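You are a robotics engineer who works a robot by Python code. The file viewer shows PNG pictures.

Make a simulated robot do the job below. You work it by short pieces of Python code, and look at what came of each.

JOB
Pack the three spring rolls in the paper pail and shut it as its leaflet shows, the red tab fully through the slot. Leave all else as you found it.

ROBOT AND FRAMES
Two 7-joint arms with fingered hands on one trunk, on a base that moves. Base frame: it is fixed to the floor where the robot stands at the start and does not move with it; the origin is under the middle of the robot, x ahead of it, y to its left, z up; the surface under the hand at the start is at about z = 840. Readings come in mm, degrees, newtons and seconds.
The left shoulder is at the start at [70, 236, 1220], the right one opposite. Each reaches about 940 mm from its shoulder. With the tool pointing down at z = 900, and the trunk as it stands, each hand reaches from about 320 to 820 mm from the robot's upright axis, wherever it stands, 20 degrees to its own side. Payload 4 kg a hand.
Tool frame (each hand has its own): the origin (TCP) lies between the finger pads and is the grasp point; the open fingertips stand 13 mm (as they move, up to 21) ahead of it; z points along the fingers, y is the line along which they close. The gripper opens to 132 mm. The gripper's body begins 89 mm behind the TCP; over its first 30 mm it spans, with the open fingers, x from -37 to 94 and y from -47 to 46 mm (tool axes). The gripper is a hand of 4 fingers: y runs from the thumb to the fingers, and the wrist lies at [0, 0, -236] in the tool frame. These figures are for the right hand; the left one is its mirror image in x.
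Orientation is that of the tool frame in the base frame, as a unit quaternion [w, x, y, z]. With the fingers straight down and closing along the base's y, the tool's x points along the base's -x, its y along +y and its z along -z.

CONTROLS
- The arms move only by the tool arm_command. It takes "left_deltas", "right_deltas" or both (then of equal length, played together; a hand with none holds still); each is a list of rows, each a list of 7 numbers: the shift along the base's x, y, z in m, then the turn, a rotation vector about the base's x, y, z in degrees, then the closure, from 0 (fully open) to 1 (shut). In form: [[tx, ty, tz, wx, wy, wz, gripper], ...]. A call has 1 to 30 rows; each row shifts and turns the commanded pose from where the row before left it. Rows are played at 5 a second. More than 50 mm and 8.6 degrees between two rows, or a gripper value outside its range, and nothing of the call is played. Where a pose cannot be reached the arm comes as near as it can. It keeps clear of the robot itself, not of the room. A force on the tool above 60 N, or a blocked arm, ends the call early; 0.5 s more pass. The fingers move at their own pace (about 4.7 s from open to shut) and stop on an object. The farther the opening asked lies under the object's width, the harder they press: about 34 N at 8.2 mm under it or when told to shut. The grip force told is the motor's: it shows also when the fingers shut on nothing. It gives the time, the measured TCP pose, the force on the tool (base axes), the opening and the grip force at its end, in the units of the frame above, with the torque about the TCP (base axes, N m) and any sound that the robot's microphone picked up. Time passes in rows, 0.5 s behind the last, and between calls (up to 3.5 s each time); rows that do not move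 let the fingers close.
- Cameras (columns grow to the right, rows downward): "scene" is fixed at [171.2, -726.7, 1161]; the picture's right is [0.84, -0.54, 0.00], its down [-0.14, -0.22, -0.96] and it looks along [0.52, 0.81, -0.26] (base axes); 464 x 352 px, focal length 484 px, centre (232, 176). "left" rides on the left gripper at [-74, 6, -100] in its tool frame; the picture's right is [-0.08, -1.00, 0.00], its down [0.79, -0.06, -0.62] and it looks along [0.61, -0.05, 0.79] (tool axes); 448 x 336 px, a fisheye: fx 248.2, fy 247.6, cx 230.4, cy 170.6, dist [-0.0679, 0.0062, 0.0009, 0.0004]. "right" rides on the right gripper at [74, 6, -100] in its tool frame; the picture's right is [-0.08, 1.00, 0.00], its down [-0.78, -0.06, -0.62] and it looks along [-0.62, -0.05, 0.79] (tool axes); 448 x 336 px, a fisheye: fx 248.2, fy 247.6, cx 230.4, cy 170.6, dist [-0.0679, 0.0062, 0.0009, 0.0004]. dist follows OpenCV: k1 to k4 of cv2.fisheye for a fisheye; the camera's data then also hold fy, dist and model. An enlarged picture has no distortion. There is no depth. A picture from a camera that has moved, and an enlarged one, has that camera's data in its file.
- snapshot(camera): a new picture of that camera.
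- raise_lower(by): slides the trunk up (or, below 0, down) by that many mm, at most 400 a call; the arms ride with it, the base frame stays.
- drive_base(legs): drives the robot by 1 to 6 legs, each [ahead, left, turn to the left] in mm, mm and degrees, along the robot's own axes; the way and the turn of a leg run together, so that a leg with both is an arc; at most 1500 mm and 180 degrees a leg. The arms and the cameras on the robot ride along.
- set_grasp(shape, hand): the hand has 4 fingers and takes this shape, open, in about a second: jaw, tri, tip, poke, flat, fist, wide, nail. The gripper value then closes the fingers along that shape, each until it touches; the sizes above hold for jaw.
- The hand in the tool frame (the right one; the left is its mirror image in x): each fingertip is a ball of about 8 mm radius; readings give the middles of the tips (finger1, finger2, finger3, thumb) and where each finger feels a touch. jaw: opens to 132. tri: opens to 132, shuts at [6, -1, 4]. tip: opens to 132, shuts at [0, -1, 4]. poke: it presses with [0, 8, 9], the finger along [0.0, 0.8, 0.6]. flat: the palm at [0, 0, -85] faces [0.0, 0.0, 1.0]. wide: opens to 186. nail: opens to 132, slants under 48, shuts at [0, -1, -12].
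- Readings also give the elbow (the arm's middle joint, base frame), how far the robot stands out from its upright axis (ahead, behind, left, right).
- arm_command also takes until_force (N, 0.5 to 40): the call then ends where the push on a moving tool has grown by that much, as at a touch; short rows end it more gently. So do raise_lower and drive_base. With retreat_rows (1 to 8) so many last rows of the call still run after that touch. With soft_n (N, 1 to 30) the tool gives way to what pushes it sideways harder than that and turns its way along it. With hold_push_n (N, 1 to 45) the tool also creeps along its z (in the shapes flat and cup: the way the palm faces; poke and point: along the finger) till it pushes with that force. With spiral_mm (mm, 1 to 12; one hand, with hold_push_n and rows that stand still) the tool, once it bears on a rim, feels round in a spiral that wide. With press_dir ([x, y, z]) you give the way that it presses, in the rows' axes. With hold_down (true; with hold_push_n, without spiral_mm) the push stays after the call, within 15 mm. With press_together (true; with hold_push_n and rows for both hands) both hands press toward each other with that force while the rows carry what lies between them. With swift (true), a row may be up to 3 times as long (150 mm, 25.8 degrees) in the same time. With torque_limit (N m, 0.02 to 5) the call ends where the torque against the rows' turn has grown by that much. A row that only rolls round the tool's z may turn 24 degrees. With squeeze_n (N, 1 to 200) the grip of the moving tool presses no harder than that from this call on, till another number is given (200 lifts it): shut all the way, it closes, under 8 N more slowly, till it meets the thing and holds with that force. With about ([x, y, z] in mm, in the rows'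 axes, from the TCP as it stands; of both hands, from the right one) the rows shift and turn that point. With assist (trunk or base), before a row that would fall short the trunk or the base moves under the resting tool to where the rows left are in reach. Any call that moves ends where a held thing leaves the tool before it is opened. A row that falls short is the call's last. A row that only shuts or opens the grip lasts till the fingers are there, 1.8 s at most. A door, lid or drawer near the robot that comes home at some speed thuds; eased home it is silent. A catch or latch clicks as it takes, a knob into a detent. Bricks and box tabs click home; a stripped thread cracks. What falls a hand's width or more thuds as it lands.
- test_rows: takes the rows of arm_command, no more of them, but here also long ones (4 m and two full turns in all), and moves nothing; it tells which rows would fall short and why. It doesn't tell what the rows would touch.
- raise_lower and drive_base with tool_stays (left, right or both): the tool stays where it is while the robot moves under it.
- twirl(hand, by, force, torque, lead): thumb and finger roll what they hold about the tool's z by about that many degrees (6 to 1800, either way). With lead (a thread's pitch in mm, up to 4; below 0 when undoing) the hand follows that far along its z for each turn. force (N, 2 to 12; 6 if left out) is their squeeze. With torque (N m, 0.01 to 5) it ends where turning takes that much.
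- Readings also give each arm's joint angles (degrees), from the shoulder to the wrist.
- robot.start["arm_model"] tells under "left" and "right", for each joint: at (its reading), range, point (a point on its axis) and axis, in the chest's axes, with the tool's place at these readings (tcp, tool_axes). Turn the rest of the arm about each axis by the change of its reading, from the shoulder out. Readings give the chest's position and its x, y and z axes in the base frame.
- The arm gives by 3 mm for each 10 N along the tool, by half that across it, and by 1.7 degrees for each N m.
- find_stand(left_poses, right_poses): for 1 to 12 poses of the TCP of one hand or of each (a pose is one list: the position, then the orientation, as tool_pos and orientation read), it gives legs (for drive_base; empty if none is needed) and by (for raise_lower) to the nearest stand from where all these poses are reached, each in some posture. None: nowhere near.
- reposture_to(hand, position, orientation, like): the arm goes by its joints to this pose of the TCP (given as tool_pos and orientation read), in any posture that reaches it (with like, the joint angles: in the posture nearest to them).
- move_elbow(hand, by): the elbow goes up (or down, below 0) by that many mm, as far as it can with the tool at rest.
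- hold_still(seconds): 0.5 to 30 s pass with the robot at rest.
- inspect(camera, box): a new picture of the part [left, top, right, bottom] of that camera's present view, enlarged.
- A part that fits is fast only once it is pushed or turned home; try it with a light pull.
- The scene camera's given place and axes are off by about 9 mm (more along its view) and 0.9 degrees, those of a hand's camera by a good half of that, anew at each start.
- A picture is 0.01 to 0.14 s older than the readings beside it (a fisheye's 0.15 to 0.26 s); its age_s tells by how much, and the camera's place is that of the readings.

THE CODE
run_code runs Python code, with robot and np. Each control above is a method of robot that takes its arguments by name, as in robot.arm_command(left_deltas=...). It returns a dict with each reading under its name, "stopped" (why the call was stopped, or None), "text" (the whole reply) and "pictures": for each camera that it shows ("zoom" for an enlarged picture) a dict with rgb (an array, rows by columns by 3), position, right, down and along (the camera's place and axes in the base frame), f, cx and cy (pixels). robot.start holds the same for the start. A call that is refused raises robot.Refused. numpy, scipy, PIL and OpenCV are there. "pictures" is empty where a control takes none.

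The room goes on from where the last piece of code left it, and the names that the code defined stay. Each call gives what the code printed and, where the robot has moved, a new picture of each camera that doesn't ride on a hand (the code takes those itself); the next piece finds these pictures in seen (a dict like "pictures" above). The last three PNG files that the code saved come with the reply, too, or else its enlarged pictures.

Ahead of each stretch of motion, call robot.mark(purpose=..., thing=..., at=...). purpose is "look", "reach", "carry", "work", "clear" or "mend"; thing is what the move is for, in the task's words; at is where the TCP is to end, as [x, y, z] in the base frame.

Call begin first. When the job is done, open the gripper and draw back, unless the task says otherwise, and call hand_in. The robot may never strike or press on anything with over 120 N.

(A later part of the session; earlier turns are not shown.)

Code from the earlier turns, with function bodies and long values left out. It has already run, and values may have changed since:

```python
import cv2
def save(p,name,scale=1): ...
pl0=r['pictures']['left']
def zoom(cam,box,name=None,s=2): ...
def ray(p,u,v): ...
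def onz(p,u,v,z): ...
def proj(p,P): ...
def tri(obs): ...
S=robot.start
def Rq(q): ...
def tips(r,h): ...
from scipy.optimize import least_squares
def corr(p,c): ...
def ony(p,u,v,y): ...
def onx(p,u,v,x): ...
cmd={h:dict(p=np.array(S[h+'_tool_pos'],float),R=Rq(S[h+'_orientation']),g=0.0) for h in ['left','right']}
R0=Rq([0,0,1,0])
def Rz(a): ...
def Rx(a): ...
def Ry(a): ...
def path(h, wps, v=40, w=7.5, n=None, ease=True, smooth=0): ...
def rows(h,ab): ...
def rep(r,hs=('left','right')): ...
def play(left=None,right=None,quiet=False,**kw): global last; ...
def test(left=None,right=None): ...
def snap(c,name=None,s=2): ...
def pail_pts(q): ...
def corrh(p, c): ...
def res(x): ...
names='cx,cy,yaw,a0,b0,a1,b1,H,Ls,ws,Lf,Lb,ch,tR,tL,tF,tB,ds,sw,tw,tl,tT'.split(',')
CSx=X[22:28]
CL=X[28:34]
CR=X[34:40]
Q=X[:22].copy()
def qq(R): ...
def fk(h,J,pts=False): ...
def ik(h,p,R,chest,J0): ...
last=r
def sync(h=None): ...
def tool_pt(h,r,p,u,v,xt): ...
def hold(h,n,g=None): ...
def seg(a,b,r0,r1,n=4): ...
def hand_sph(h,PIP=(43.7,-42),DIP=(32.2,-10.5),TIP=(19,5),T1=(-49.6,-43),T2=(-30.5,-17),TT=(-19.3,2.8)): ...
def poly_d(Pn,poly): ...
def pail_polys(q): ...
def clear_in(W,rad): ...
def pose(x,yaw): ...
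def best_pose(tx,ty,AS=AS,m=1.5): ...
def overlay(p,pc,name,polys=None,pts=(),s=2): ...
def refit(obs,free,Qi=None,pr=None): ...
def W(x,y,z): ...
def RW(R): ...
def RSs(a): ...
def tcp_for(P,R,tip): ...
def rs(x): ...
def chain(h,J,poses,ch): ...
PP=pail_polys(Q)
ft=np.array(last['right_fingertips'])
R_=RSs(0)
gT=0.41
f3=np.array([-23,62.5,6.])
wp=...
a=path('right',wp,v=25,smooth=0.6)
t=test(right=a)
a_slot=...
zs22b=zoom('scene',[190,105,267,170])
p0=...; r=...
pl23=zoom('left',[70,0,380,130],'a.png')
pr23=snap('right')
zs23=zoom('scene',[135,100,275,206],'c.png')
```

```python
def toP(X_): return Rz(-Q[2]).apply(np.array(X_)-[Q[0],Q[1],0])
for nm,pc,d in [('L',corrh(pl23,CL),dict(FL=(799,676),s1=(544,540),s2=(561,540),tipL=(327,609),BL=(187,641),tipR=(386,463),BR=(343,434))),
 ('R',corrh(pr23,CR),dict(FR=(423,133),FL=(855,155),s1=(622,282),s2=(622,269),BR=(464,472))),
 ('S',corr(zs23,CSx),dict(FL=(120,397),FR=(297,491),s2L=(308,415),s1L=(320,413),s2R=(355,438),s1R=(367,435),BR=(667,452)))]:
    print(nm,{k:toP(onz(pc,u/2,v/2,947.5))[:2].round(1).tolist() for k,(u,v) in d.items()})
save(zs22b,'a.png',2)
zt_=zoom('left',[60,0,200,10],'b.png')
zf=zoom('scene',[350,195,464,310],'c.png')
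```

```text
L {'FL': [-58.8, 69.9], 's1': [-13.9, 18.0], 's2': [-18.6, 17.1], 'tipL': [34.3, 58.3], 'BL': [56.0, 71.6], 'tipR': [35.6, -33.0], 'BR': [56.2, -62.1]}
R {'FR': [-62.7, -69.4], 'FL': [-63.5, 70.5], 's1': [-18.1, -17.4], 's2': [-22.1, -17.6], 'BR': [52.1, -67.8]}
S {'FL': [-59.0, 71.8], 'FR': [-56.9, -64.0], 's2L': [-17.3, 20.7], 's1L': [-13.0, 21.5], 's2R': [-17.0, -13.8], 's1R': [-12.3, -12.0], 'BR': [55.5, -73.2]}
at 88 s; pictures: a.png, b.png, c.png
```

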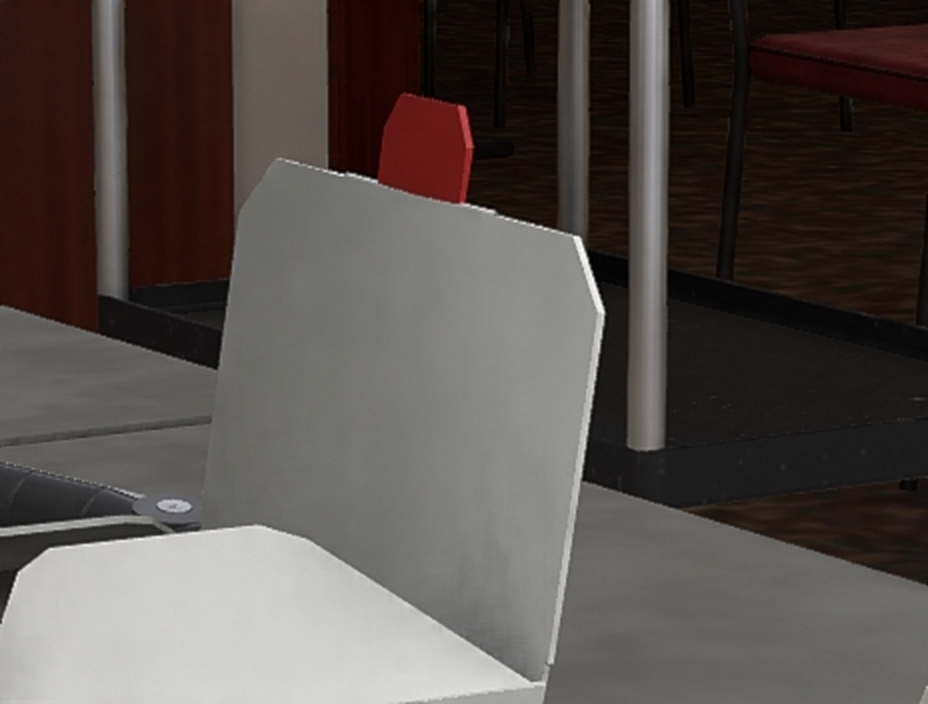

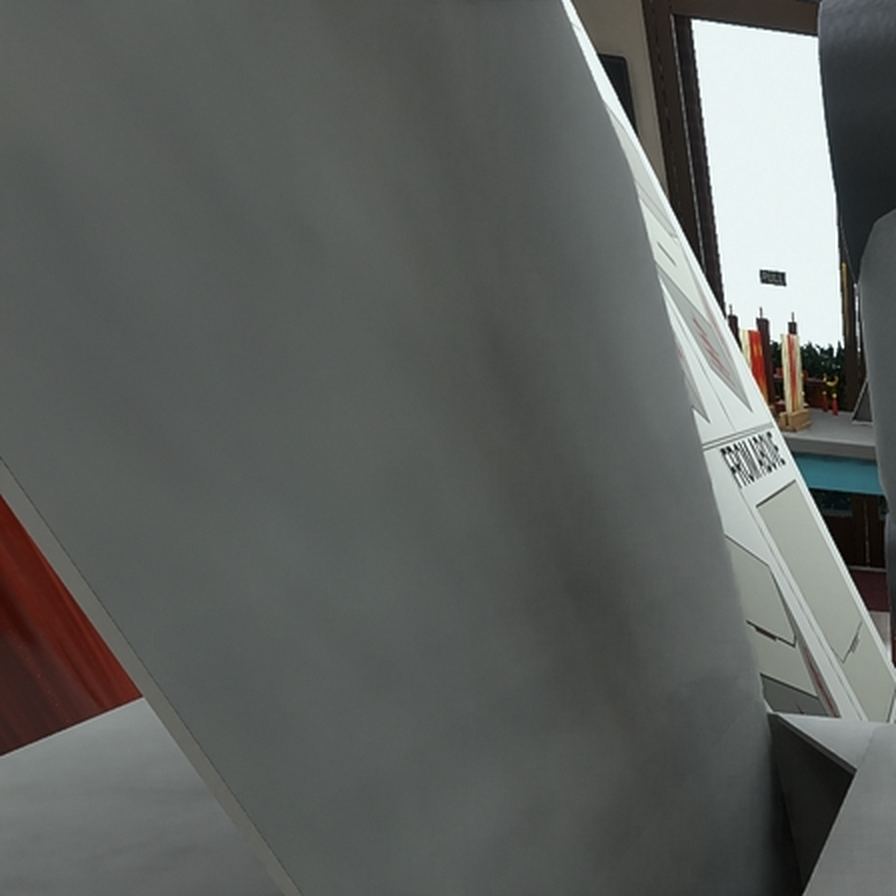

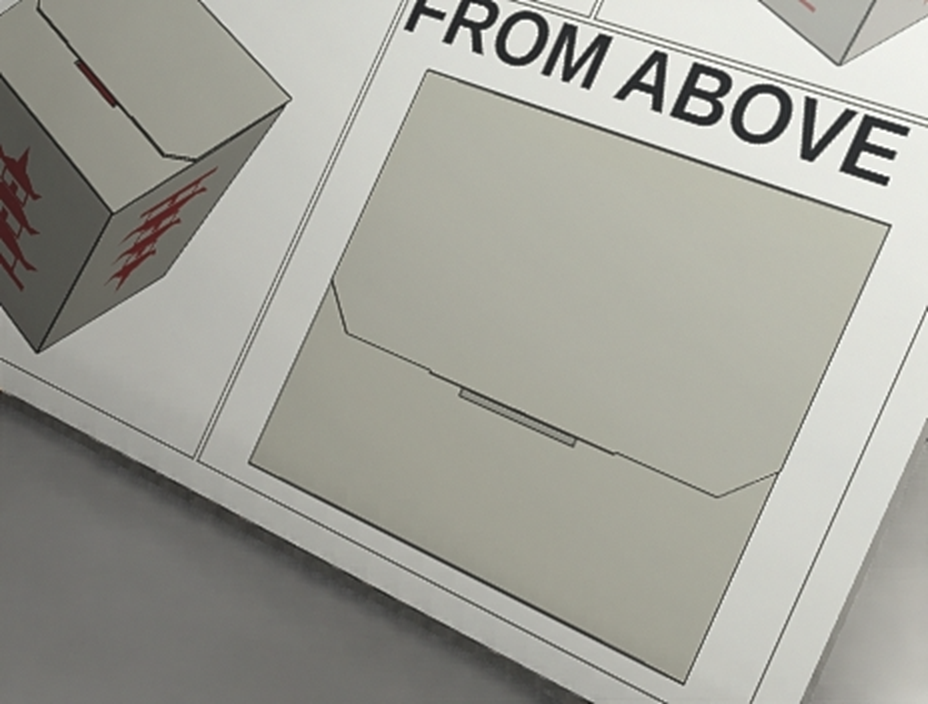

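```python
H=cv2.getPerspectiveTransform(np.float32([[428,70],[890,227],[683,684],[249,463]]),np.float32([[0,0],[140,0],[140,116],[0,116]]))
print(cv2.perspectiveTransform(np.float32([[[520,412.5],[517,421],[459,396],[573,446],[347,333],[716,497],[331,281]]]),H))
pc=corrh(pl0,CL)
OJ=[tool_pt('left',S,pc,u/2,v/2,xt)[1:]-[0,1] for (u,v),xt in [((122,307),-33),((160,229),-32),((743,430),-12),((738,343),-11)]];print(OJ)
HSo=hand_sph('left',PIP=OJ[0],DIP=OJ[1],TIP=(74,4.7),T1=OJ[2],T2=OJ[3],TT=(-76,4.1))
def setq(**kw):
    global PP
    for k,v in kw.items(): Q[names.index(k)]=v
    PP=pail_polys(Q)
setq(cx=610.5,tF=-89.5,tL=-90,tR=-90)
def clr(p,R,Sph):
    Wd=p+R.apply(Sph[:,:3]);o={}
    for k,po in PP.items():
        d,ins,de,n=poly_d(Wd,po);o[k]=(np.where(ins,abs(d),de)-Sph[:,3]).min()
    k=min(o,key=o.get);return k,round(float(o[k]),1)
th=np.array([0.3,-76.2,4.1])
def RT(y,p=15): return RW(Rz(y)*Rx(-90+p)*Rz(270)*R0)
sync('left');cmd['left']['g']=0.2
p0=cmd['left']['p']
a=hold('left',1,0.08)
cmd['left']['g']=0.08
wp=[(tcp_for(W(-76,58,918),RT(6,11),th),RT(6,11),0),(tcp_for(W(-76,62,962),RT(22,14),th),RT(22,14),0),(tcp_for(W(-58,48,975),RT(30),th),RT(30),0),(tcp_for(W(-35,27,968),RT(30),th),RT(30),0),(tcp_for(W(-35,26,961),RT(30),th),RT(30),0)]
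a+=path('left',wp,v=18,smooth=0.5)
print(len(a),[clr(p,R,HSo) for p,R,g in a]);t=test(left=a);aT=a
```

```text
[[[ 70.2  74. ]
  [ 70.5  76.3]
  [ 51.8  76.5]
  [ 87.9  76.3]
  [ 11.7  73.4]
  [128.2  73.4]
  [ -0.3  62.4]]]
[array([ 59.7, -46.2]), array([ 70.6, -13.8]), array([-57.9, -46.3]), array([-72.6, -14.7])]
11 [('wB', 2.5), ('wB', 2.3), ('wB', 4.9), ('fB', 7.3), ('wF', 9.5), ('wF', 11.2), ('wF', 15.3), ('fF', 19.0), ('fF', 15.8), ('fF', 11.3), ('fF', 6.5)]
every row is in reach
left fingertips at the last pose, as now bent (base frame): [[704.0, 189.0, 984.0], [698.0, 193.0, 961.0], [692.0, 197.0, 939.0], [587.0, 140.0, 962.0]]
at 88 s; pictures: scene
```

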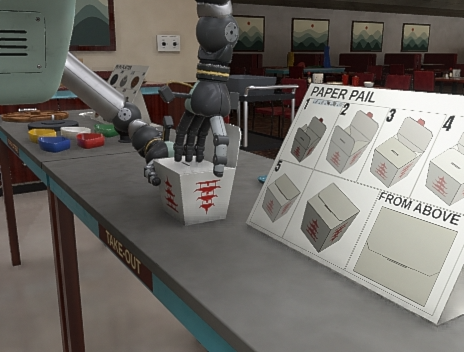

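```python
aT=[(p,R,0.0) for p,R,g in aT]
robot.mark(purpose='reach',thing='slot flap, to hold it down',at=aT[-1][0].round().tolist())
r=play(left=aT)
if not r['stopped'] and 'left_touch' not in r:
    p0=cmd['left']['p'];r=play(left=[(p0+[0,0,-1.0*i],RT(30),0) for i in range(1,11)],until_force=2.5)
print(toP(tips(r,'left')),toP(tips(r,'right')))
pl24=zoom('left',[0,0,448,336]);overlay(pl24,corrh(pl24,CL),'a.png')
pr24=snap('right');overlay(pr24,corrh(pr24,CR),'b.png',pts=tips(r,'left'))
zs24=zoom('scene',[115,85,305,235]);overlay(zs24,corr(zs24,CSx),'c.png',pts=tips(r,'left'))
```

```text
t 91.7 stopped None
left [642.5, 170.7, 962.0] cmd [643.5 170.6 962.4] angerr 0.3 F [0.5, 0.1, 0.2] w 131.5 gf 0.2 J [46.4, 82.4, -93.1, 121.5, 8.9, 21.0, 142.2]
   right_touch [None, None, [-27.4, 68.5, 13.0], None]
   left joints allow a turn about the tool's z of [310.0, -30.0]
t 94.0 stopped stopped in row 9 (left hand): the force on the tool changed by as much as was asked; the commanded pose now lies on the row's line, as far along as the tool got
left [642.9, 170.9, 957.0] cmd [642.9 170.9 957. ] angerr 0.0 F [-1.1, 0.3, 1.4] w 131.0 gf 0.0 J [46.0, 81.8, -93.2, 120.8, 9.1, 21.3, 142.2]
   left_touch [None, None, None, [8.6, -75.5, 5.0]]
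   left joints allow a turn about the tool's z of [310.0, -30.0]
   stopped in row 9 (left hand) the force on the tool changed by as much as was asked; the commanded pose now lies on the row's line, as far along as the tool got
[[ 97.7  95.3 977.5]
 [ 94.9 100.6 955. ]
 [ 91.7 105.9 932.9]
 [-35.5  27.1 956.3]] [[ -33.2   -0.1  962.4]
 [ -10.8   -1.2  961.5]
 [  11.6   -0.6  956.8]
 [ -11.1 -128.3  961.4]]
at 94 s; pictures: scene, a.png, b.png, c.png
```

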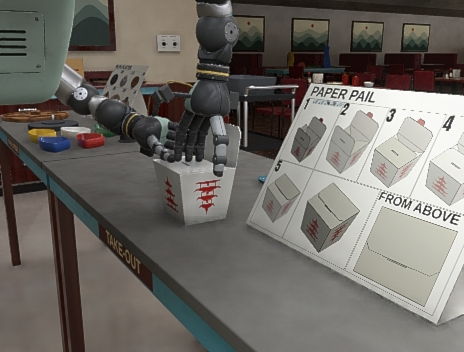

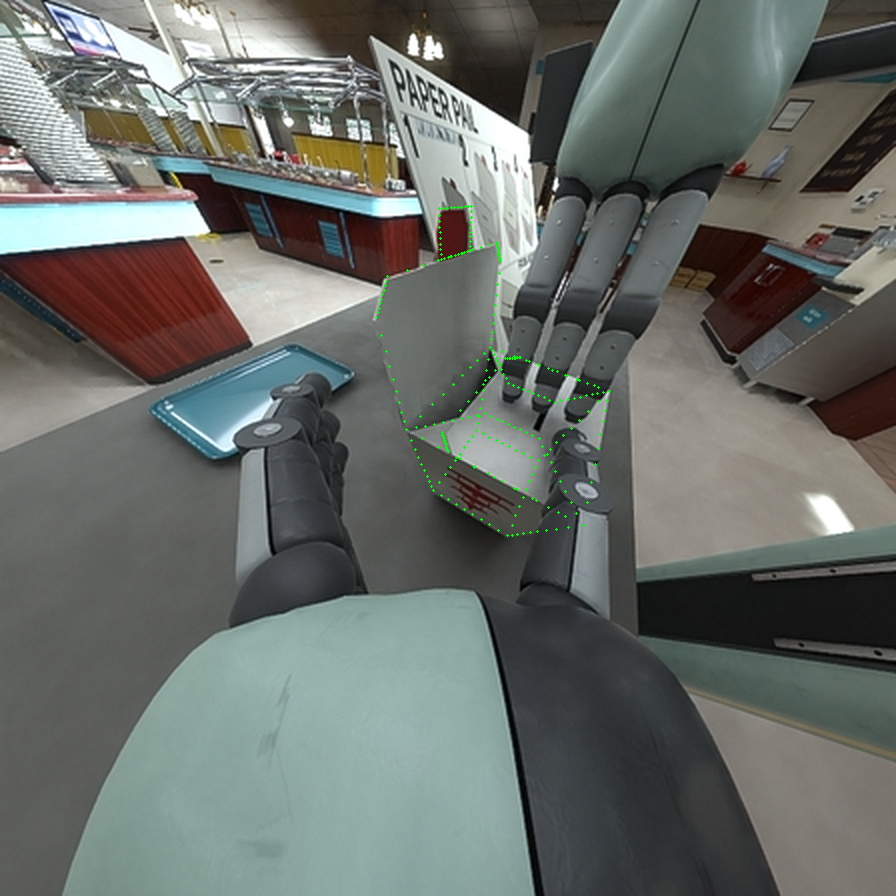

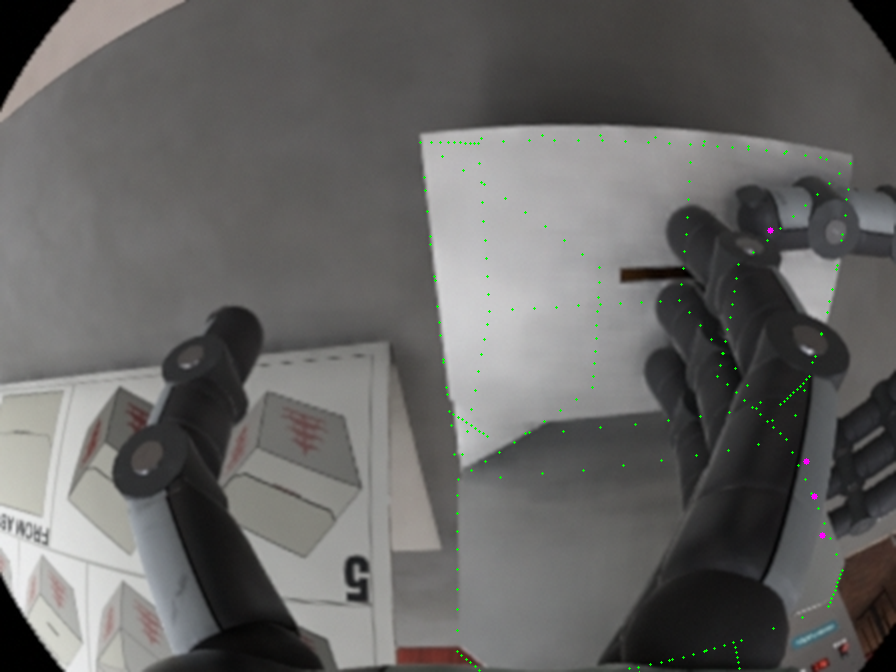

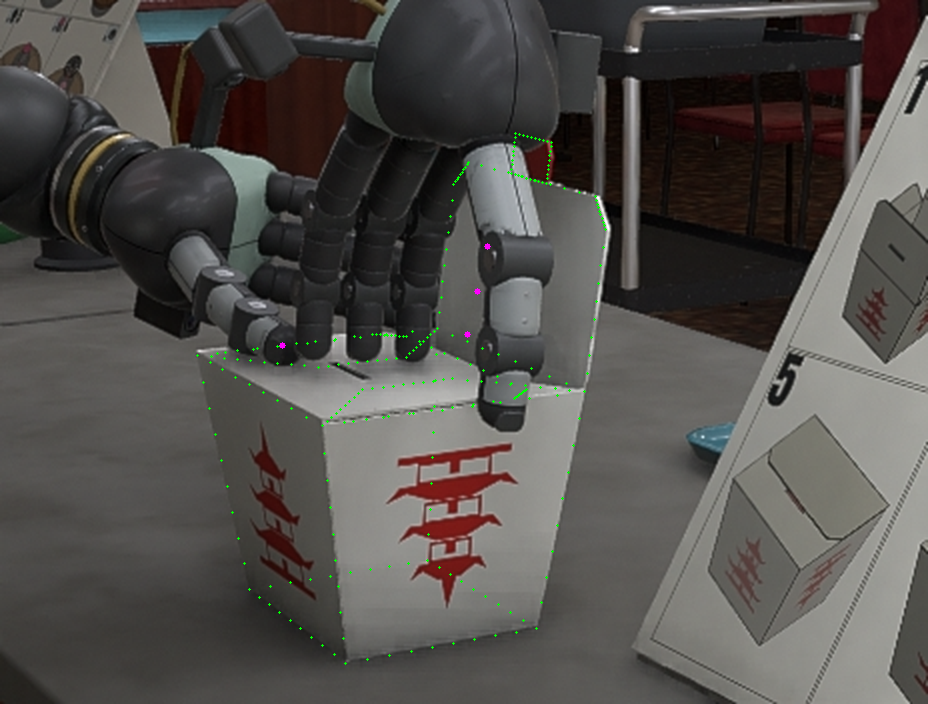

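```python
sync('right')
LB=8.8;TH=np.array([68.8,0,1023.5])
def LP(u,y,v): return W(*(TH+Ry(LB).apply([-u,y,v])))
def toL(X_):
    d=Ry(-LB).apply(toP(X_)-TH);d[...,0]*=-1;return d
def RF(psi,rho=27): return RW(Ry(LB)*Rz(psi)*Rx(rho)*R0)
F1=np.array([23,31,5.]);gF=0.766
HSr=hand_sph('right',PIP=(51,-46),DIP=(44,-13),TIP=(31,5),T1=(-53.6,-47),T2=(-38.3,-18),TT=(-30.2,2.3))
p0=cmd['right']['p']
wp=[(p0+[2,2,35],RW(Ry(8)*Rz(-5)*Rx(3)*R0),0.48),(tcp_for(LP(45,5,34),RF(-36,21),F1),RF(-36,21),0.72),(tcp_for(LP(-8,5,38),RF(-47),F1),RF(-47),gF),(tcp_for(LP(-12.5,5,28),RF(-47),F1),RF(-47),gF)]
a=path('right',wp,v=22,smooth=0.5)
print(len(a),[clr(p,R,HSr) for p,R,g in a]);t=test(right=a)
if t.startswith('every'):
    robot.mark(purpose='reach',thing='red tab',at=a[-1][0].round().tolist())
    r=play(right=a); print(r['right_fingertips'],toL(tips(r,'right')))
    zl=zoom('left',[60,0,400,60]);overlay(zl,corrh(zl,CL),'a.png',pts=tips(r,'right'))
    pr25=snap('right');overlay(pr25,corrh(pr25,CR),'b.png',pts=tips(r,'right'))
    zs=zoom('scene',[175,85,275,185]);overlay(zs,corr(zs,CSx),'c.png',pts=tips(r,'right'))
```

```text
11 [('fF', 9.8), ('fF', 25.3), ('tab', 32.4), ('tab', 23.3), ('tab', 14.2), ('tab', 9.9), ('tab', 7.5), ('tab', 10.9), ('tab', 11.0), ('tab', 9.7), ('fB', 4.9)]
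every row is in reach
right fingertips at the last pose, as now bent (base frame): [[721.0, 123.0, 1060.0], [735.0, 105.0, 1058.0], [750.0, 88.0, 1055.0], [639.0, 33.0, 1015.0]]
t 96.7 stopped None
right [687.7, 68.2, 1041.8] cmd [ 686.3   68.2 1040.7] angerr 0.2 F [0.7, 0.4, -0.4] w 44.1 gf 0.1 J [110.3, 15.5, -104.7, 111.8, -58.2, 0.2, 149.4]
   left_touch [None, None, None, [7.7, -76.2, 6.5]]
   right joints allow a turn about the tool's z of [30.0, -340.0]
[[23.3, 29.3, 4.9], [-0.2, 30.2, 5.4], [-23.3, 30.0, 5.5], [-0.3, -31.8, 4.3]] [[-12.2   4.2  28.7]
 [-29.1 -12.2  28.7]
 [-44.8 -29.2  28.5]
 [ 11.5 -50.4   1.3]]
at 97 s; pictures: scene, a.png, b.png, c.png
```

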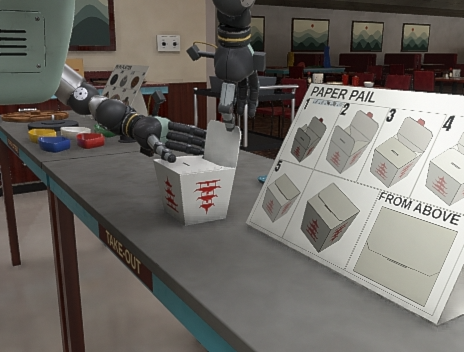

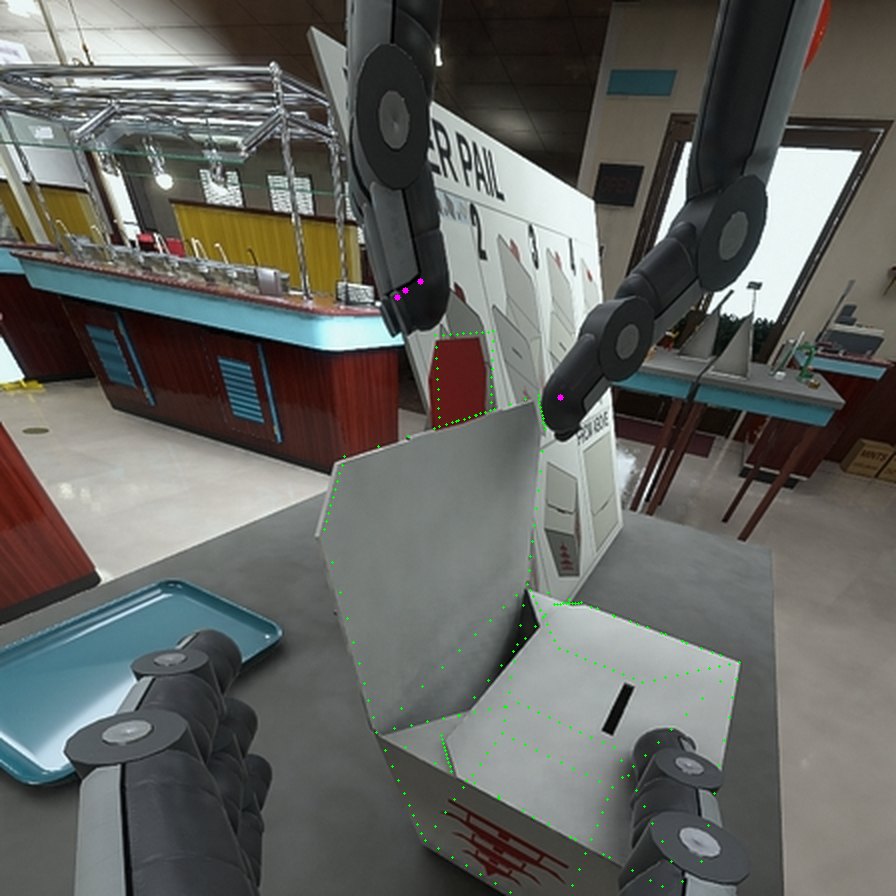

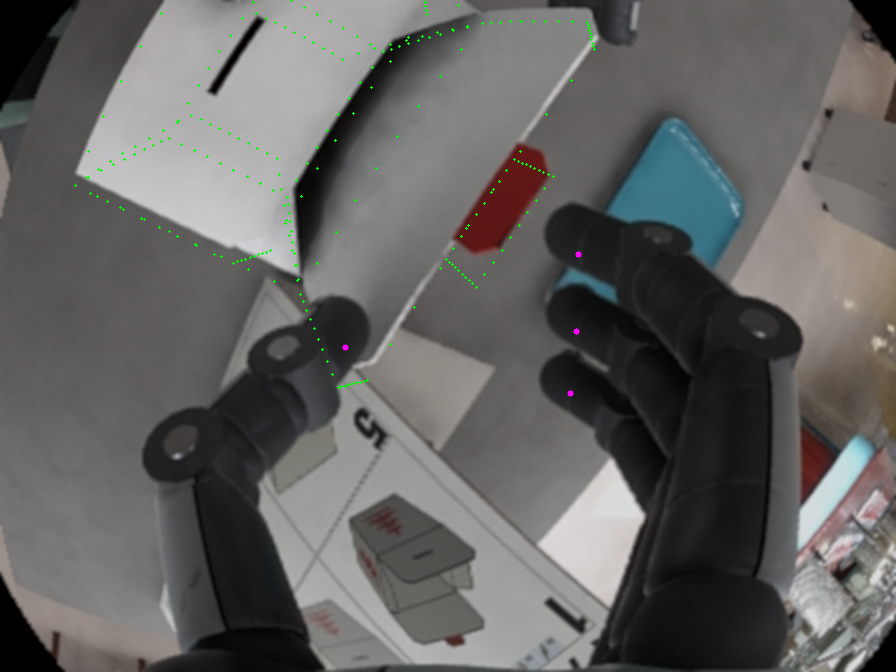

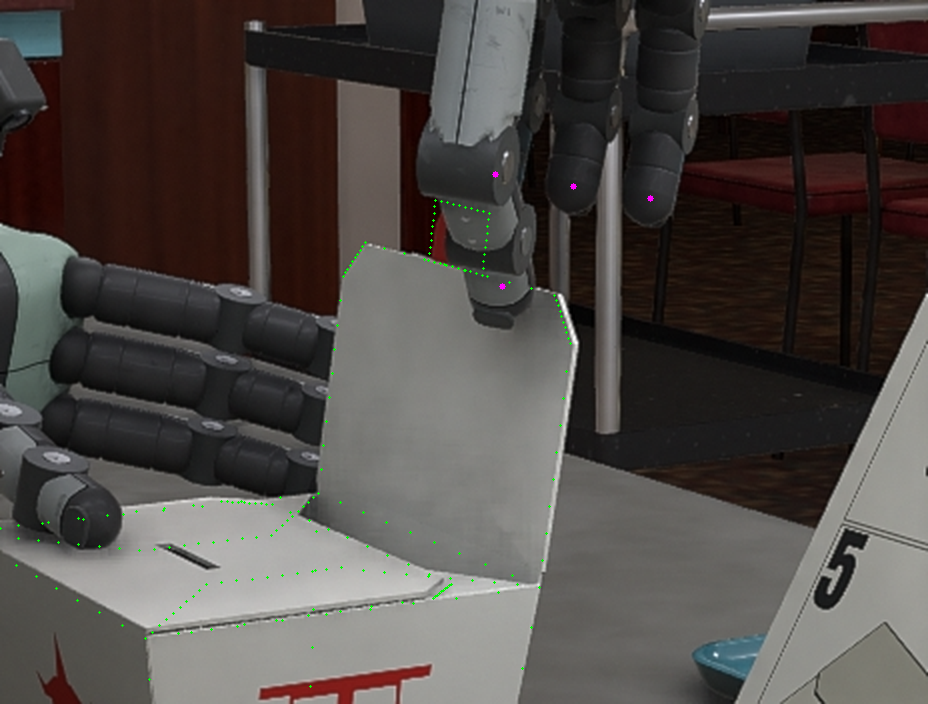

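```python
from scipy.optimize import brentq
sync('right');ft=np.array(last['right_fingertips']);F1=np.array([23.1,29.6,5.]);TB=ft[3];r25=last
def wipe(u,v,ut=9.6,y=4):
    f=lambda psi: toL(tcp_for(LP(u,y,v),RF(psi),F1)+RF(psi).apply(TB))[0]-ut
    psi=brentq(f,-70,10);return (tcp_for(LP(u,y,v),RF(psi),F1),RF(psi),gF)
a=[wipe(-12.3,23,11.5),wipe(-12,17,11),wipe(-10,13,10),wipe(-6,13),wipe(-2,13.5),wipe(2,13.5),wipe(6,12.5),wipe(9.5,10.5),wipe(11.5,7.5)]
print(toL(a[-1][0]+a[-1][1].apply(ft)))
robot.mark(purpose='work',thing='fold the red tab inward',at=wipe(12,-3)[0].round().tolist())
r=play(right=a,until_force=4); print(r['right_fingertips'],toL(tips(r,'right')))
def views():
    global zl,zr,zs
    zl=zoom('left',[70,0,350,4],'a.png')
    zr=zoom('right',[130,30,340,220],'b.png')
    zs=zoom('scene',[175,100,275,180],'c.png')
views()
```

```text
[[ 11.8   3.8   7.5]
 [-10.5  -3.8   7.4]
 [-32.  -12.2   7.2]
 [  9.6 -55.8 -19.8]]
t 99.3 stopped stopped in row 9 (right hand): the force on the tool changed by as much as was asked; the commanded pose now lies on the row's line, as far along as the tool got
right [678.4, 70.0, 1024.9] cmd [ 678.4   70.  1024.9] angerr 0.0 F [0.0, 1.1, 2.1] w 44.8 gf 0.1 J [106.9, 20.9, -107.2, 110.3, -49.0, 7.0, 121.0]
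   left_touch [None, None, None, [7.7, -75.4, 5.8]]
   right_touch [[20.9, 30.5, 13.5], None, None, [-7.6, -28.2, 4.2]]
   right joints allow a turn about the tool's z of [60.0, -310.0]
   stopped in row 9 (right hand) the force on the tool changed by as much as was asked; the commanded pose now lies on the row's line, as far along as the tool got
[[23.3, 29.3, 4.9], [-0.2, 30.2, 5.4], [-23.3, 30.0, 5.5], [0.1, -31.4, 2.4]] [[  9.5   4.2  10.8]
 [-12.5  -4.   10.5]
 [-33.8 -13.2  10.1]
 [  9.9 -55.5 -14.9]]
at 99 s; pictures: scene, a.png, b.png, c.png
```

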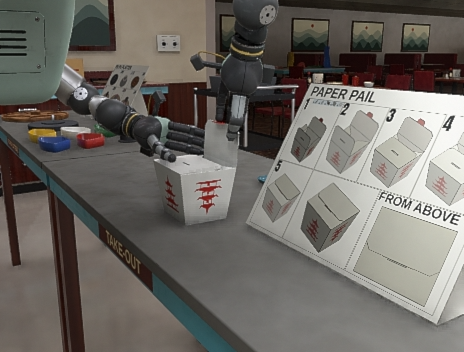

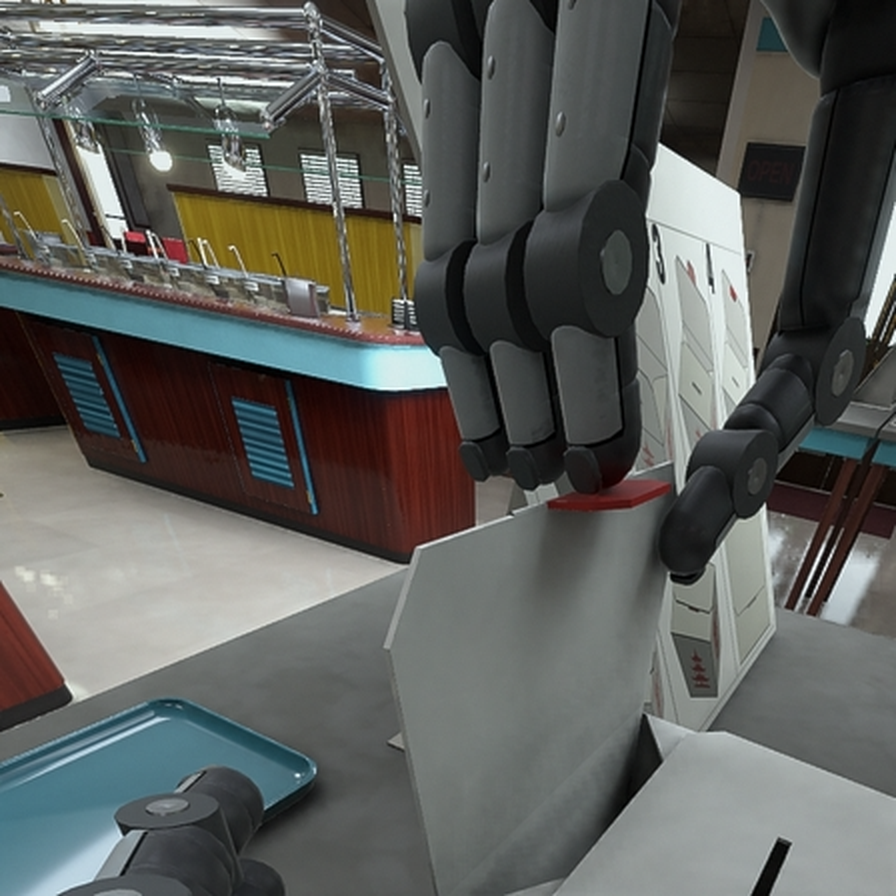

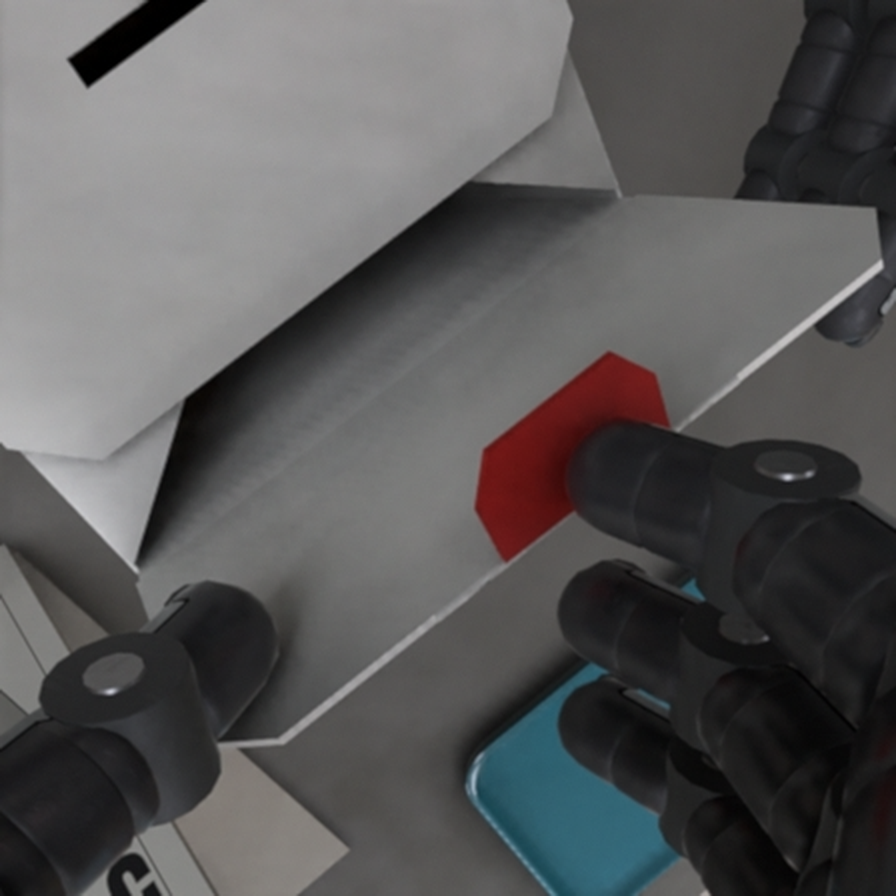

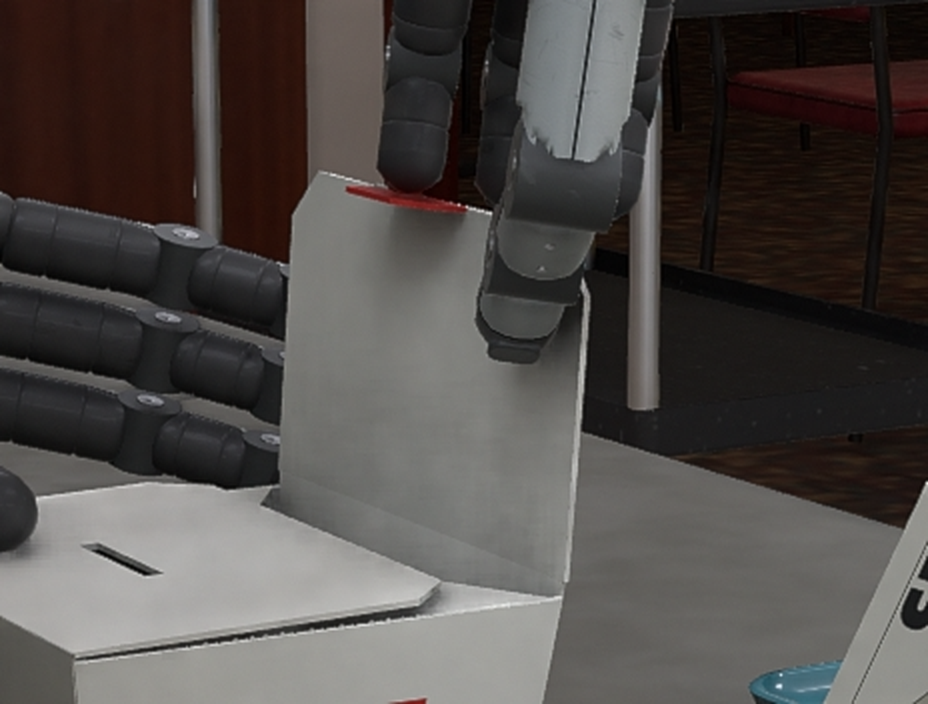

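```python
G=dict(wb=14.,l1=11.,ws=16.4,l2=17.7,wt=11.,L=73.4)
def pm(s,G=G):
    cx,cy,yaw,pit,lid,phi,al=s;P={}
    ed=lambda a:np.array([np.sin(np.radians(a)),0,np.cos(np.radians(a))])
    hb=np.array([57.4,0,109.5]);hf=np.array([-57.4,0,107.8]);T=hb+G['L']*ed(lid);Y=np.array([0,1.,0])
    for n,sy in (('L',1),('R',-1)):
        P['rimF'+n]=np.array([-58,sy*70,106.5]);P['rimB'+n]=np.array([57,sy*70,106.])
        P['footF'+n]=np.array([-44.2,sy*53.7,0]);P['footB'+n]=np.array([44.2,sy*53.7,0])
        P['top'+n]=hb+(G['L']-0.3)*ed(lid)+sy*58.3*Y;P['ch'+n]=hb+(G['L']-11.6)*ed(lid)+sy*70*Y
        P['tb'+n]=T+sy*G['wb']*Y;P['ts'+n]=T+G['l1']*ed(lid-phi)+sy*G['ws']*Y;P['tt'+n]=T+G['l2']*ed(lid-phi)+sy*G['wt']*Y
        P['sf'+n]=hf+39.3*ed(90-al)+sy*18*Y;P['sb'+n]=hf+43.8*ed(90-al)+sy*18*Y;P['ft'+n]=hf+93*ed(90-al)+sy*58.3*Y
    P['T']=T
    return {k:Rz(yaw).apply(Ry(pit).apply(v-[44*np.sign(pit),0,0])+[44*np.sign(pit),0,0])+[cx,cy,840] for k,v in P.items()}
O26=[('R',zr,dict(tbR=(507,562),tsR=(475,508),ttR=(484,449),ttL=(610,351),tsL=(656,374),tbL=(669,428),topR=(281,741),topL=(883,264),chL=(876,208),rimBR=(137,572),rimBL=(621,195),sfR=(68,59),sbR=(88,88),ftR=(104,458),ftL=(552,117),f0=(615,470),f1=(605,610),f2=(600,722),f3=(228,635))),
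('L',zl,dict(tbL=(548,505),tsL=(590,508),ttL=(632,504),ttR=(671,487),topL=(417,547),chL=(388,650),topR=(672,462),rimBR=(648,717),sbR=(777,839),sfR=(791,843),f0=(600,450),f3=(690,543))),
('S',zs,dict(topL=(319,172),chL=(294,213),rimBR=(563,597),rimFR=(75,657),ttL=(346,188),tbR=(466,210),sfL=(81,546),sbL=(97,543),sfR=(144,575),sbR=(162,572),f0=(411,158)))]
r26=last
def cam(n,p,C): return corr(p,C['S']) if n=='S' else corrh(p,C[n])
C0=dict(S=CSx,L=CL,R=CR)
def rs(x):
    g=dict(zip(G,x[7:13]));P=pm(x[:7],g);P.update({'f%d'%i:t for i,t in enumerate(tips(r26,'right'))});C=dict(zip('SLR',x[13:].reshape(3,6)));o=[]
    for n,p,d in O26:
        pc=cam(n,p,C)
        for k,uv in d.items(): o.append((proj(pc,P[k])*2-uv)/(5 if k[1].isdigit() else 2.5))
    for n in 'SLR': o.append((C[n]-C0[n])/(np.array([2,2,2,.3,.3,.3]) if n!='S' else np.array([1,1,1,.05,.05,.05])))
    return np.concatenate(o)
f=least_squares(rs,np.r_[611,105,0,0.1,5,80,4,list(G.values()),CSx,CL,CR],loss='soft_l1');print(f.x[:7],f.x[7:13]);print(f.x[13:].reshape(3,6));print(f.fun)
ST=f.x[:7].copy();G.update(zip(G,f.x[7:13]));C1=dict(zip('SLR',f.x[13:].reshape(3,6)))
def adopt(s):
    global LB,TH
    Q[:3]=s[:3];LB=s[4]+s[3];TH=toP(pm(s)['T'])
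adopt(ST);print(TH,toL(tips(last,'right')),toP(tips(last,'left'))[3],last['left_force'])
```

```text
[610.6 106.7  -2.7   1.    4.8  87.4   1.5] [15.8 10.7 16.1 17.9 10.9 77.1]
[[ 1.  -6.6  7.6  0.5 -0.4  0.2]
 [-0.1  1.  -3.6  0.3 -0.  -0.3]
 [ 3.  -0.3 -3.1 -0.  -0.2 -0.3]]
[-0.4 -0.5  0.5  1.   0.6 -0.1  0.3 -0.2 -1.1 -1.2  0.1  1.2 -0.3 -1.1
 -0.6 -1.2  0.5  0.7 -2.9 -1.7 -0.  -3.2  0.1  0.6 -0.1  0.2  0.2  1.9
  0.4  0.7  0.9  0.4  1.9  0.2  0.8 -0.2 -2.3  1.8 -0.9 -0.  -0.2 -0.3
 -0.1  0.2 -0.2  0.4  0.6  1.7 -0.3 -1.   0.   0.3 -0.8 -0.4  0.8 -0.2
  0.5  0.4  1.4 -1.8 -0.1 -1.2  0.3 -0.7  0.2 -1.  -3.3  2.8  0.2 -0.1
 -0.5 -0.2  0.7 -0.7 -0.6 -0.3  0.2 -0.1  0.5  0.7  0.7  0.9 -0.6  0.1
  0.3 -0.3  0.4  0.5 -0.3 -0.3 -0.4 -0.5 -0.8  0.4  0.1 -0.5  1.   1.7
 -0.3 -0.7  0.3 -0.5]
[  67.    -0.  1025.9] [[  6.9   1.8   9. ]
 [-15.   -6.7   7.6]
 [-36.  -16.1   6.1]
 [  9.4 -57.9 -16.7]] [-35.2  25.9 957.6] [0.0, -1.0, 0.8]
at 99 s; pictures: none, as the robot has not moved
```

```python
sync('right');TB=np.array(last['right_fingertips'][3])
def wipe(u,v,ut=9.3,y=3):
    f=lambda psi: toL(tcp_for(LP(u,y,v),RF(psi),F1)+RF(psi).apply(TB))[0]-ut
    psi=brentq(f,-70,10);return (tcp_for(LP(u,y,v),RF(psi),F1),RF(psi),gF)
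def RF(psi,rho=27): return RW(Ry(LB+2)*Rz(psi)*Rx(rho)*R0)
a=[wipe(8,10.3,8.5),wipe(9.5,10.5,8),wipe(11,10,8),wipe(11.5,9,8)];a+=[a[-1]]*4
r=play(right=a,until_force=4); print(r['right_fingertips'],toL(tips(r,'right')))
views()
```

```text
t 101.2 stopped None
right [675.9, 71.2, 1024.8] cmd [ 677.2   72.1 1025.4] angerr 0.7 F [0.6, -0.7, 1.1] w 43.3 gf 0.1 J [107.2, 20.4, -107.4, 110.0, -48.7, 8.1, 116.0]
   left_mean force [-0.59, -0.24, 1.58]
   left_touch [None, None, None, [8.8, -74.2, 5.8]]
   right_mean force [-0.3, -0.48, 1.08]
   right_touch [[18.2, 28.5, 13.5], None, None, None]
   right joints allow a turn about the tool's z of [60.0, -300.0]
[[23.3, 28.7, 5.3], [-0.2, 30.2, 5.4], [-23.3, 30.0, 5.5], [0.1, -31.4, 2.4]] [[ 12.8   1.7   7.3]
 [ -9.9  -4.6   7.2]
 [-31.7 -12.2   6.3]
 [  9.4 -57.9 -17. ]]
at 101 s; pictures: scene, a.png, b.png, c.png
```

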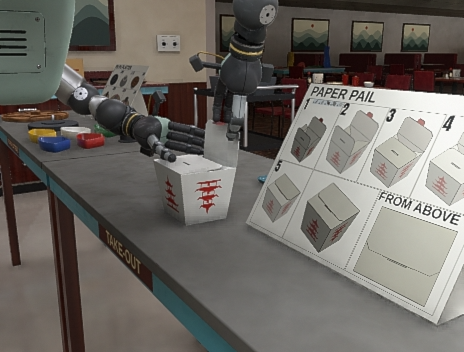

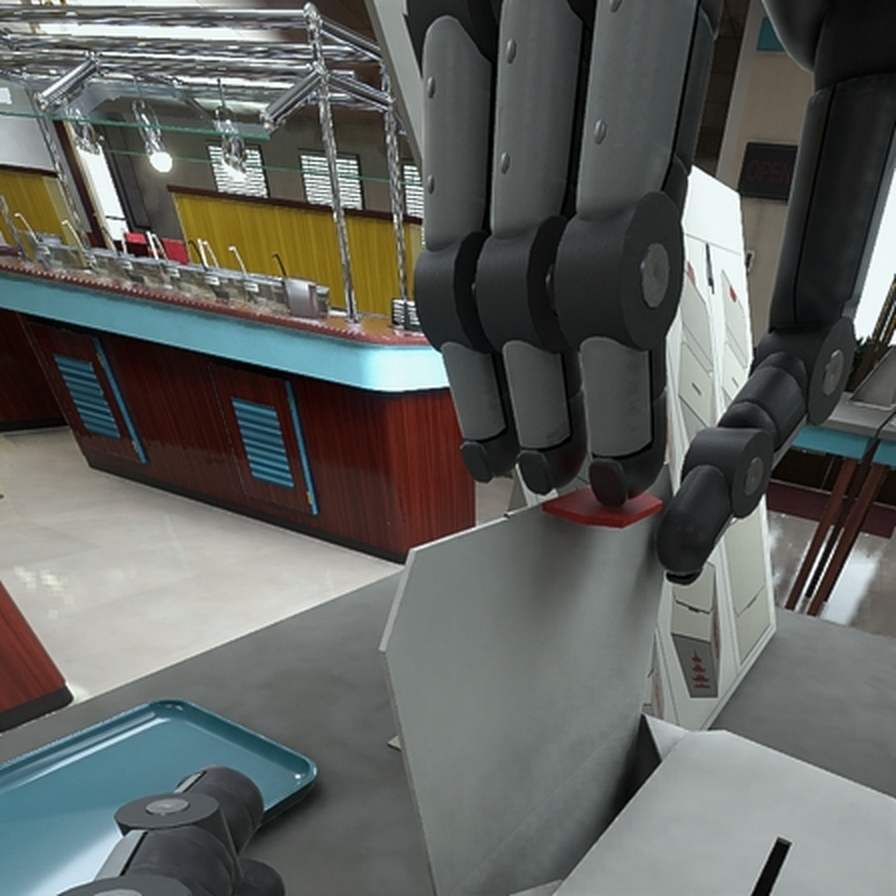

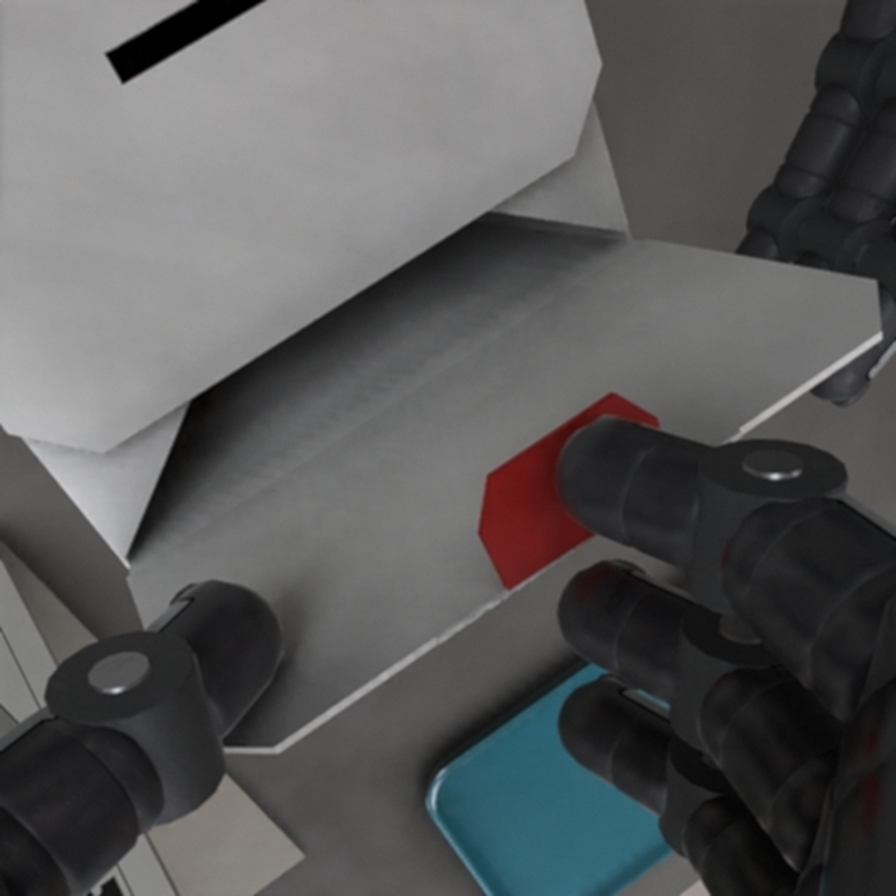

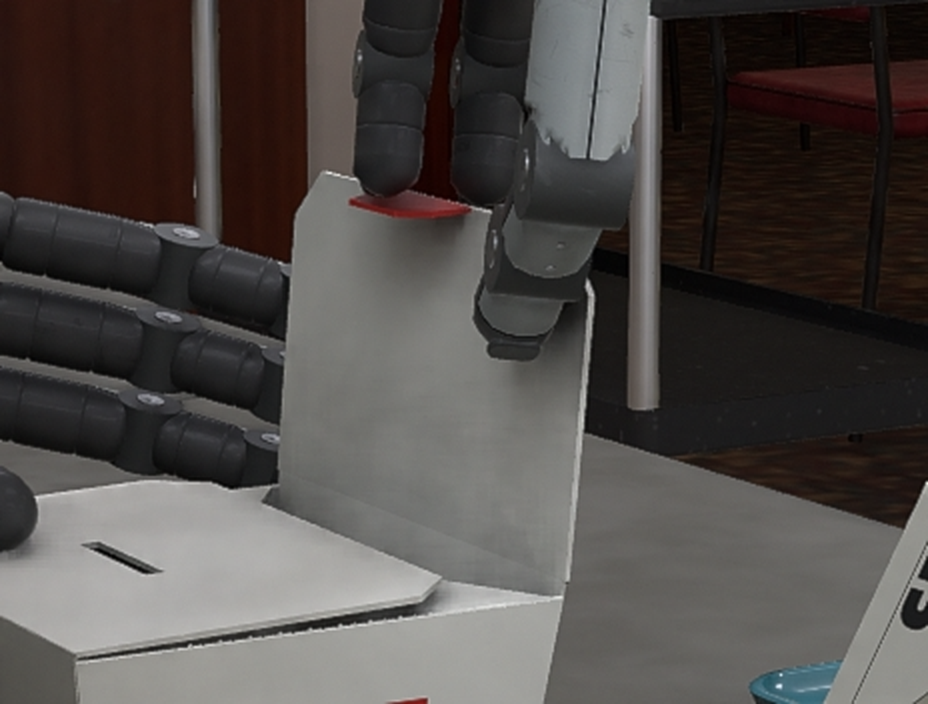

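```python
sync('right');p0=cmd['right']['p'];R_=cmd['right']['R']
dv=LP(0,0,1)-LP(0,0,0);du=LP(1,0,0)-LP(0,0,0)
a=[(p0-dv*2*i-du*min(i,2)*0.4,R_,gF) for i in range(1,7)];a+=[a[-1]]*3
r=play(right=a,until_force=4); print(r['right_fingertips'],toL(tips(r,'right')))
views()
```

```text
t 103.2 stopped None
right [676.7, 72.0, 1012.4] cmd [ 675.5   71.2 1012.8] angerr 0.0 F [-0.1, 0.7, 0.8] w 44.5 gf 0.0 J [105.8, 20.2, -108.1, 109.6, -48.1, 6.9, 115.2]
   left_mean force [-0.37, 0.12, 1.84]
   left_touch [None, None, None, [7.2, -75.4, 5.8]]
   right_mean force [-0.09, 0.31, 0.8]
   right_touch [[18.9, 28.4, 14.4], [7.0, 28.7, 3.7], None, None]
   right joints allow a turn about the tool's z of [60.0, -300.0]
[[23.3, 28.7, 5.3], [-0.2, 30.2, 5.4], [-23.3, 30.0, 5.5], [0.1, -31.4, 2.4]] [[ 10.8   2.5  -4.9]
 [-11.9  -3.8  -5.1]
 [-33.7 -11.3  -5.9]
 [  7.4 -57.1 -29.3]]
at 103 s; pictures: scene, a.png, b.png, c.png
```

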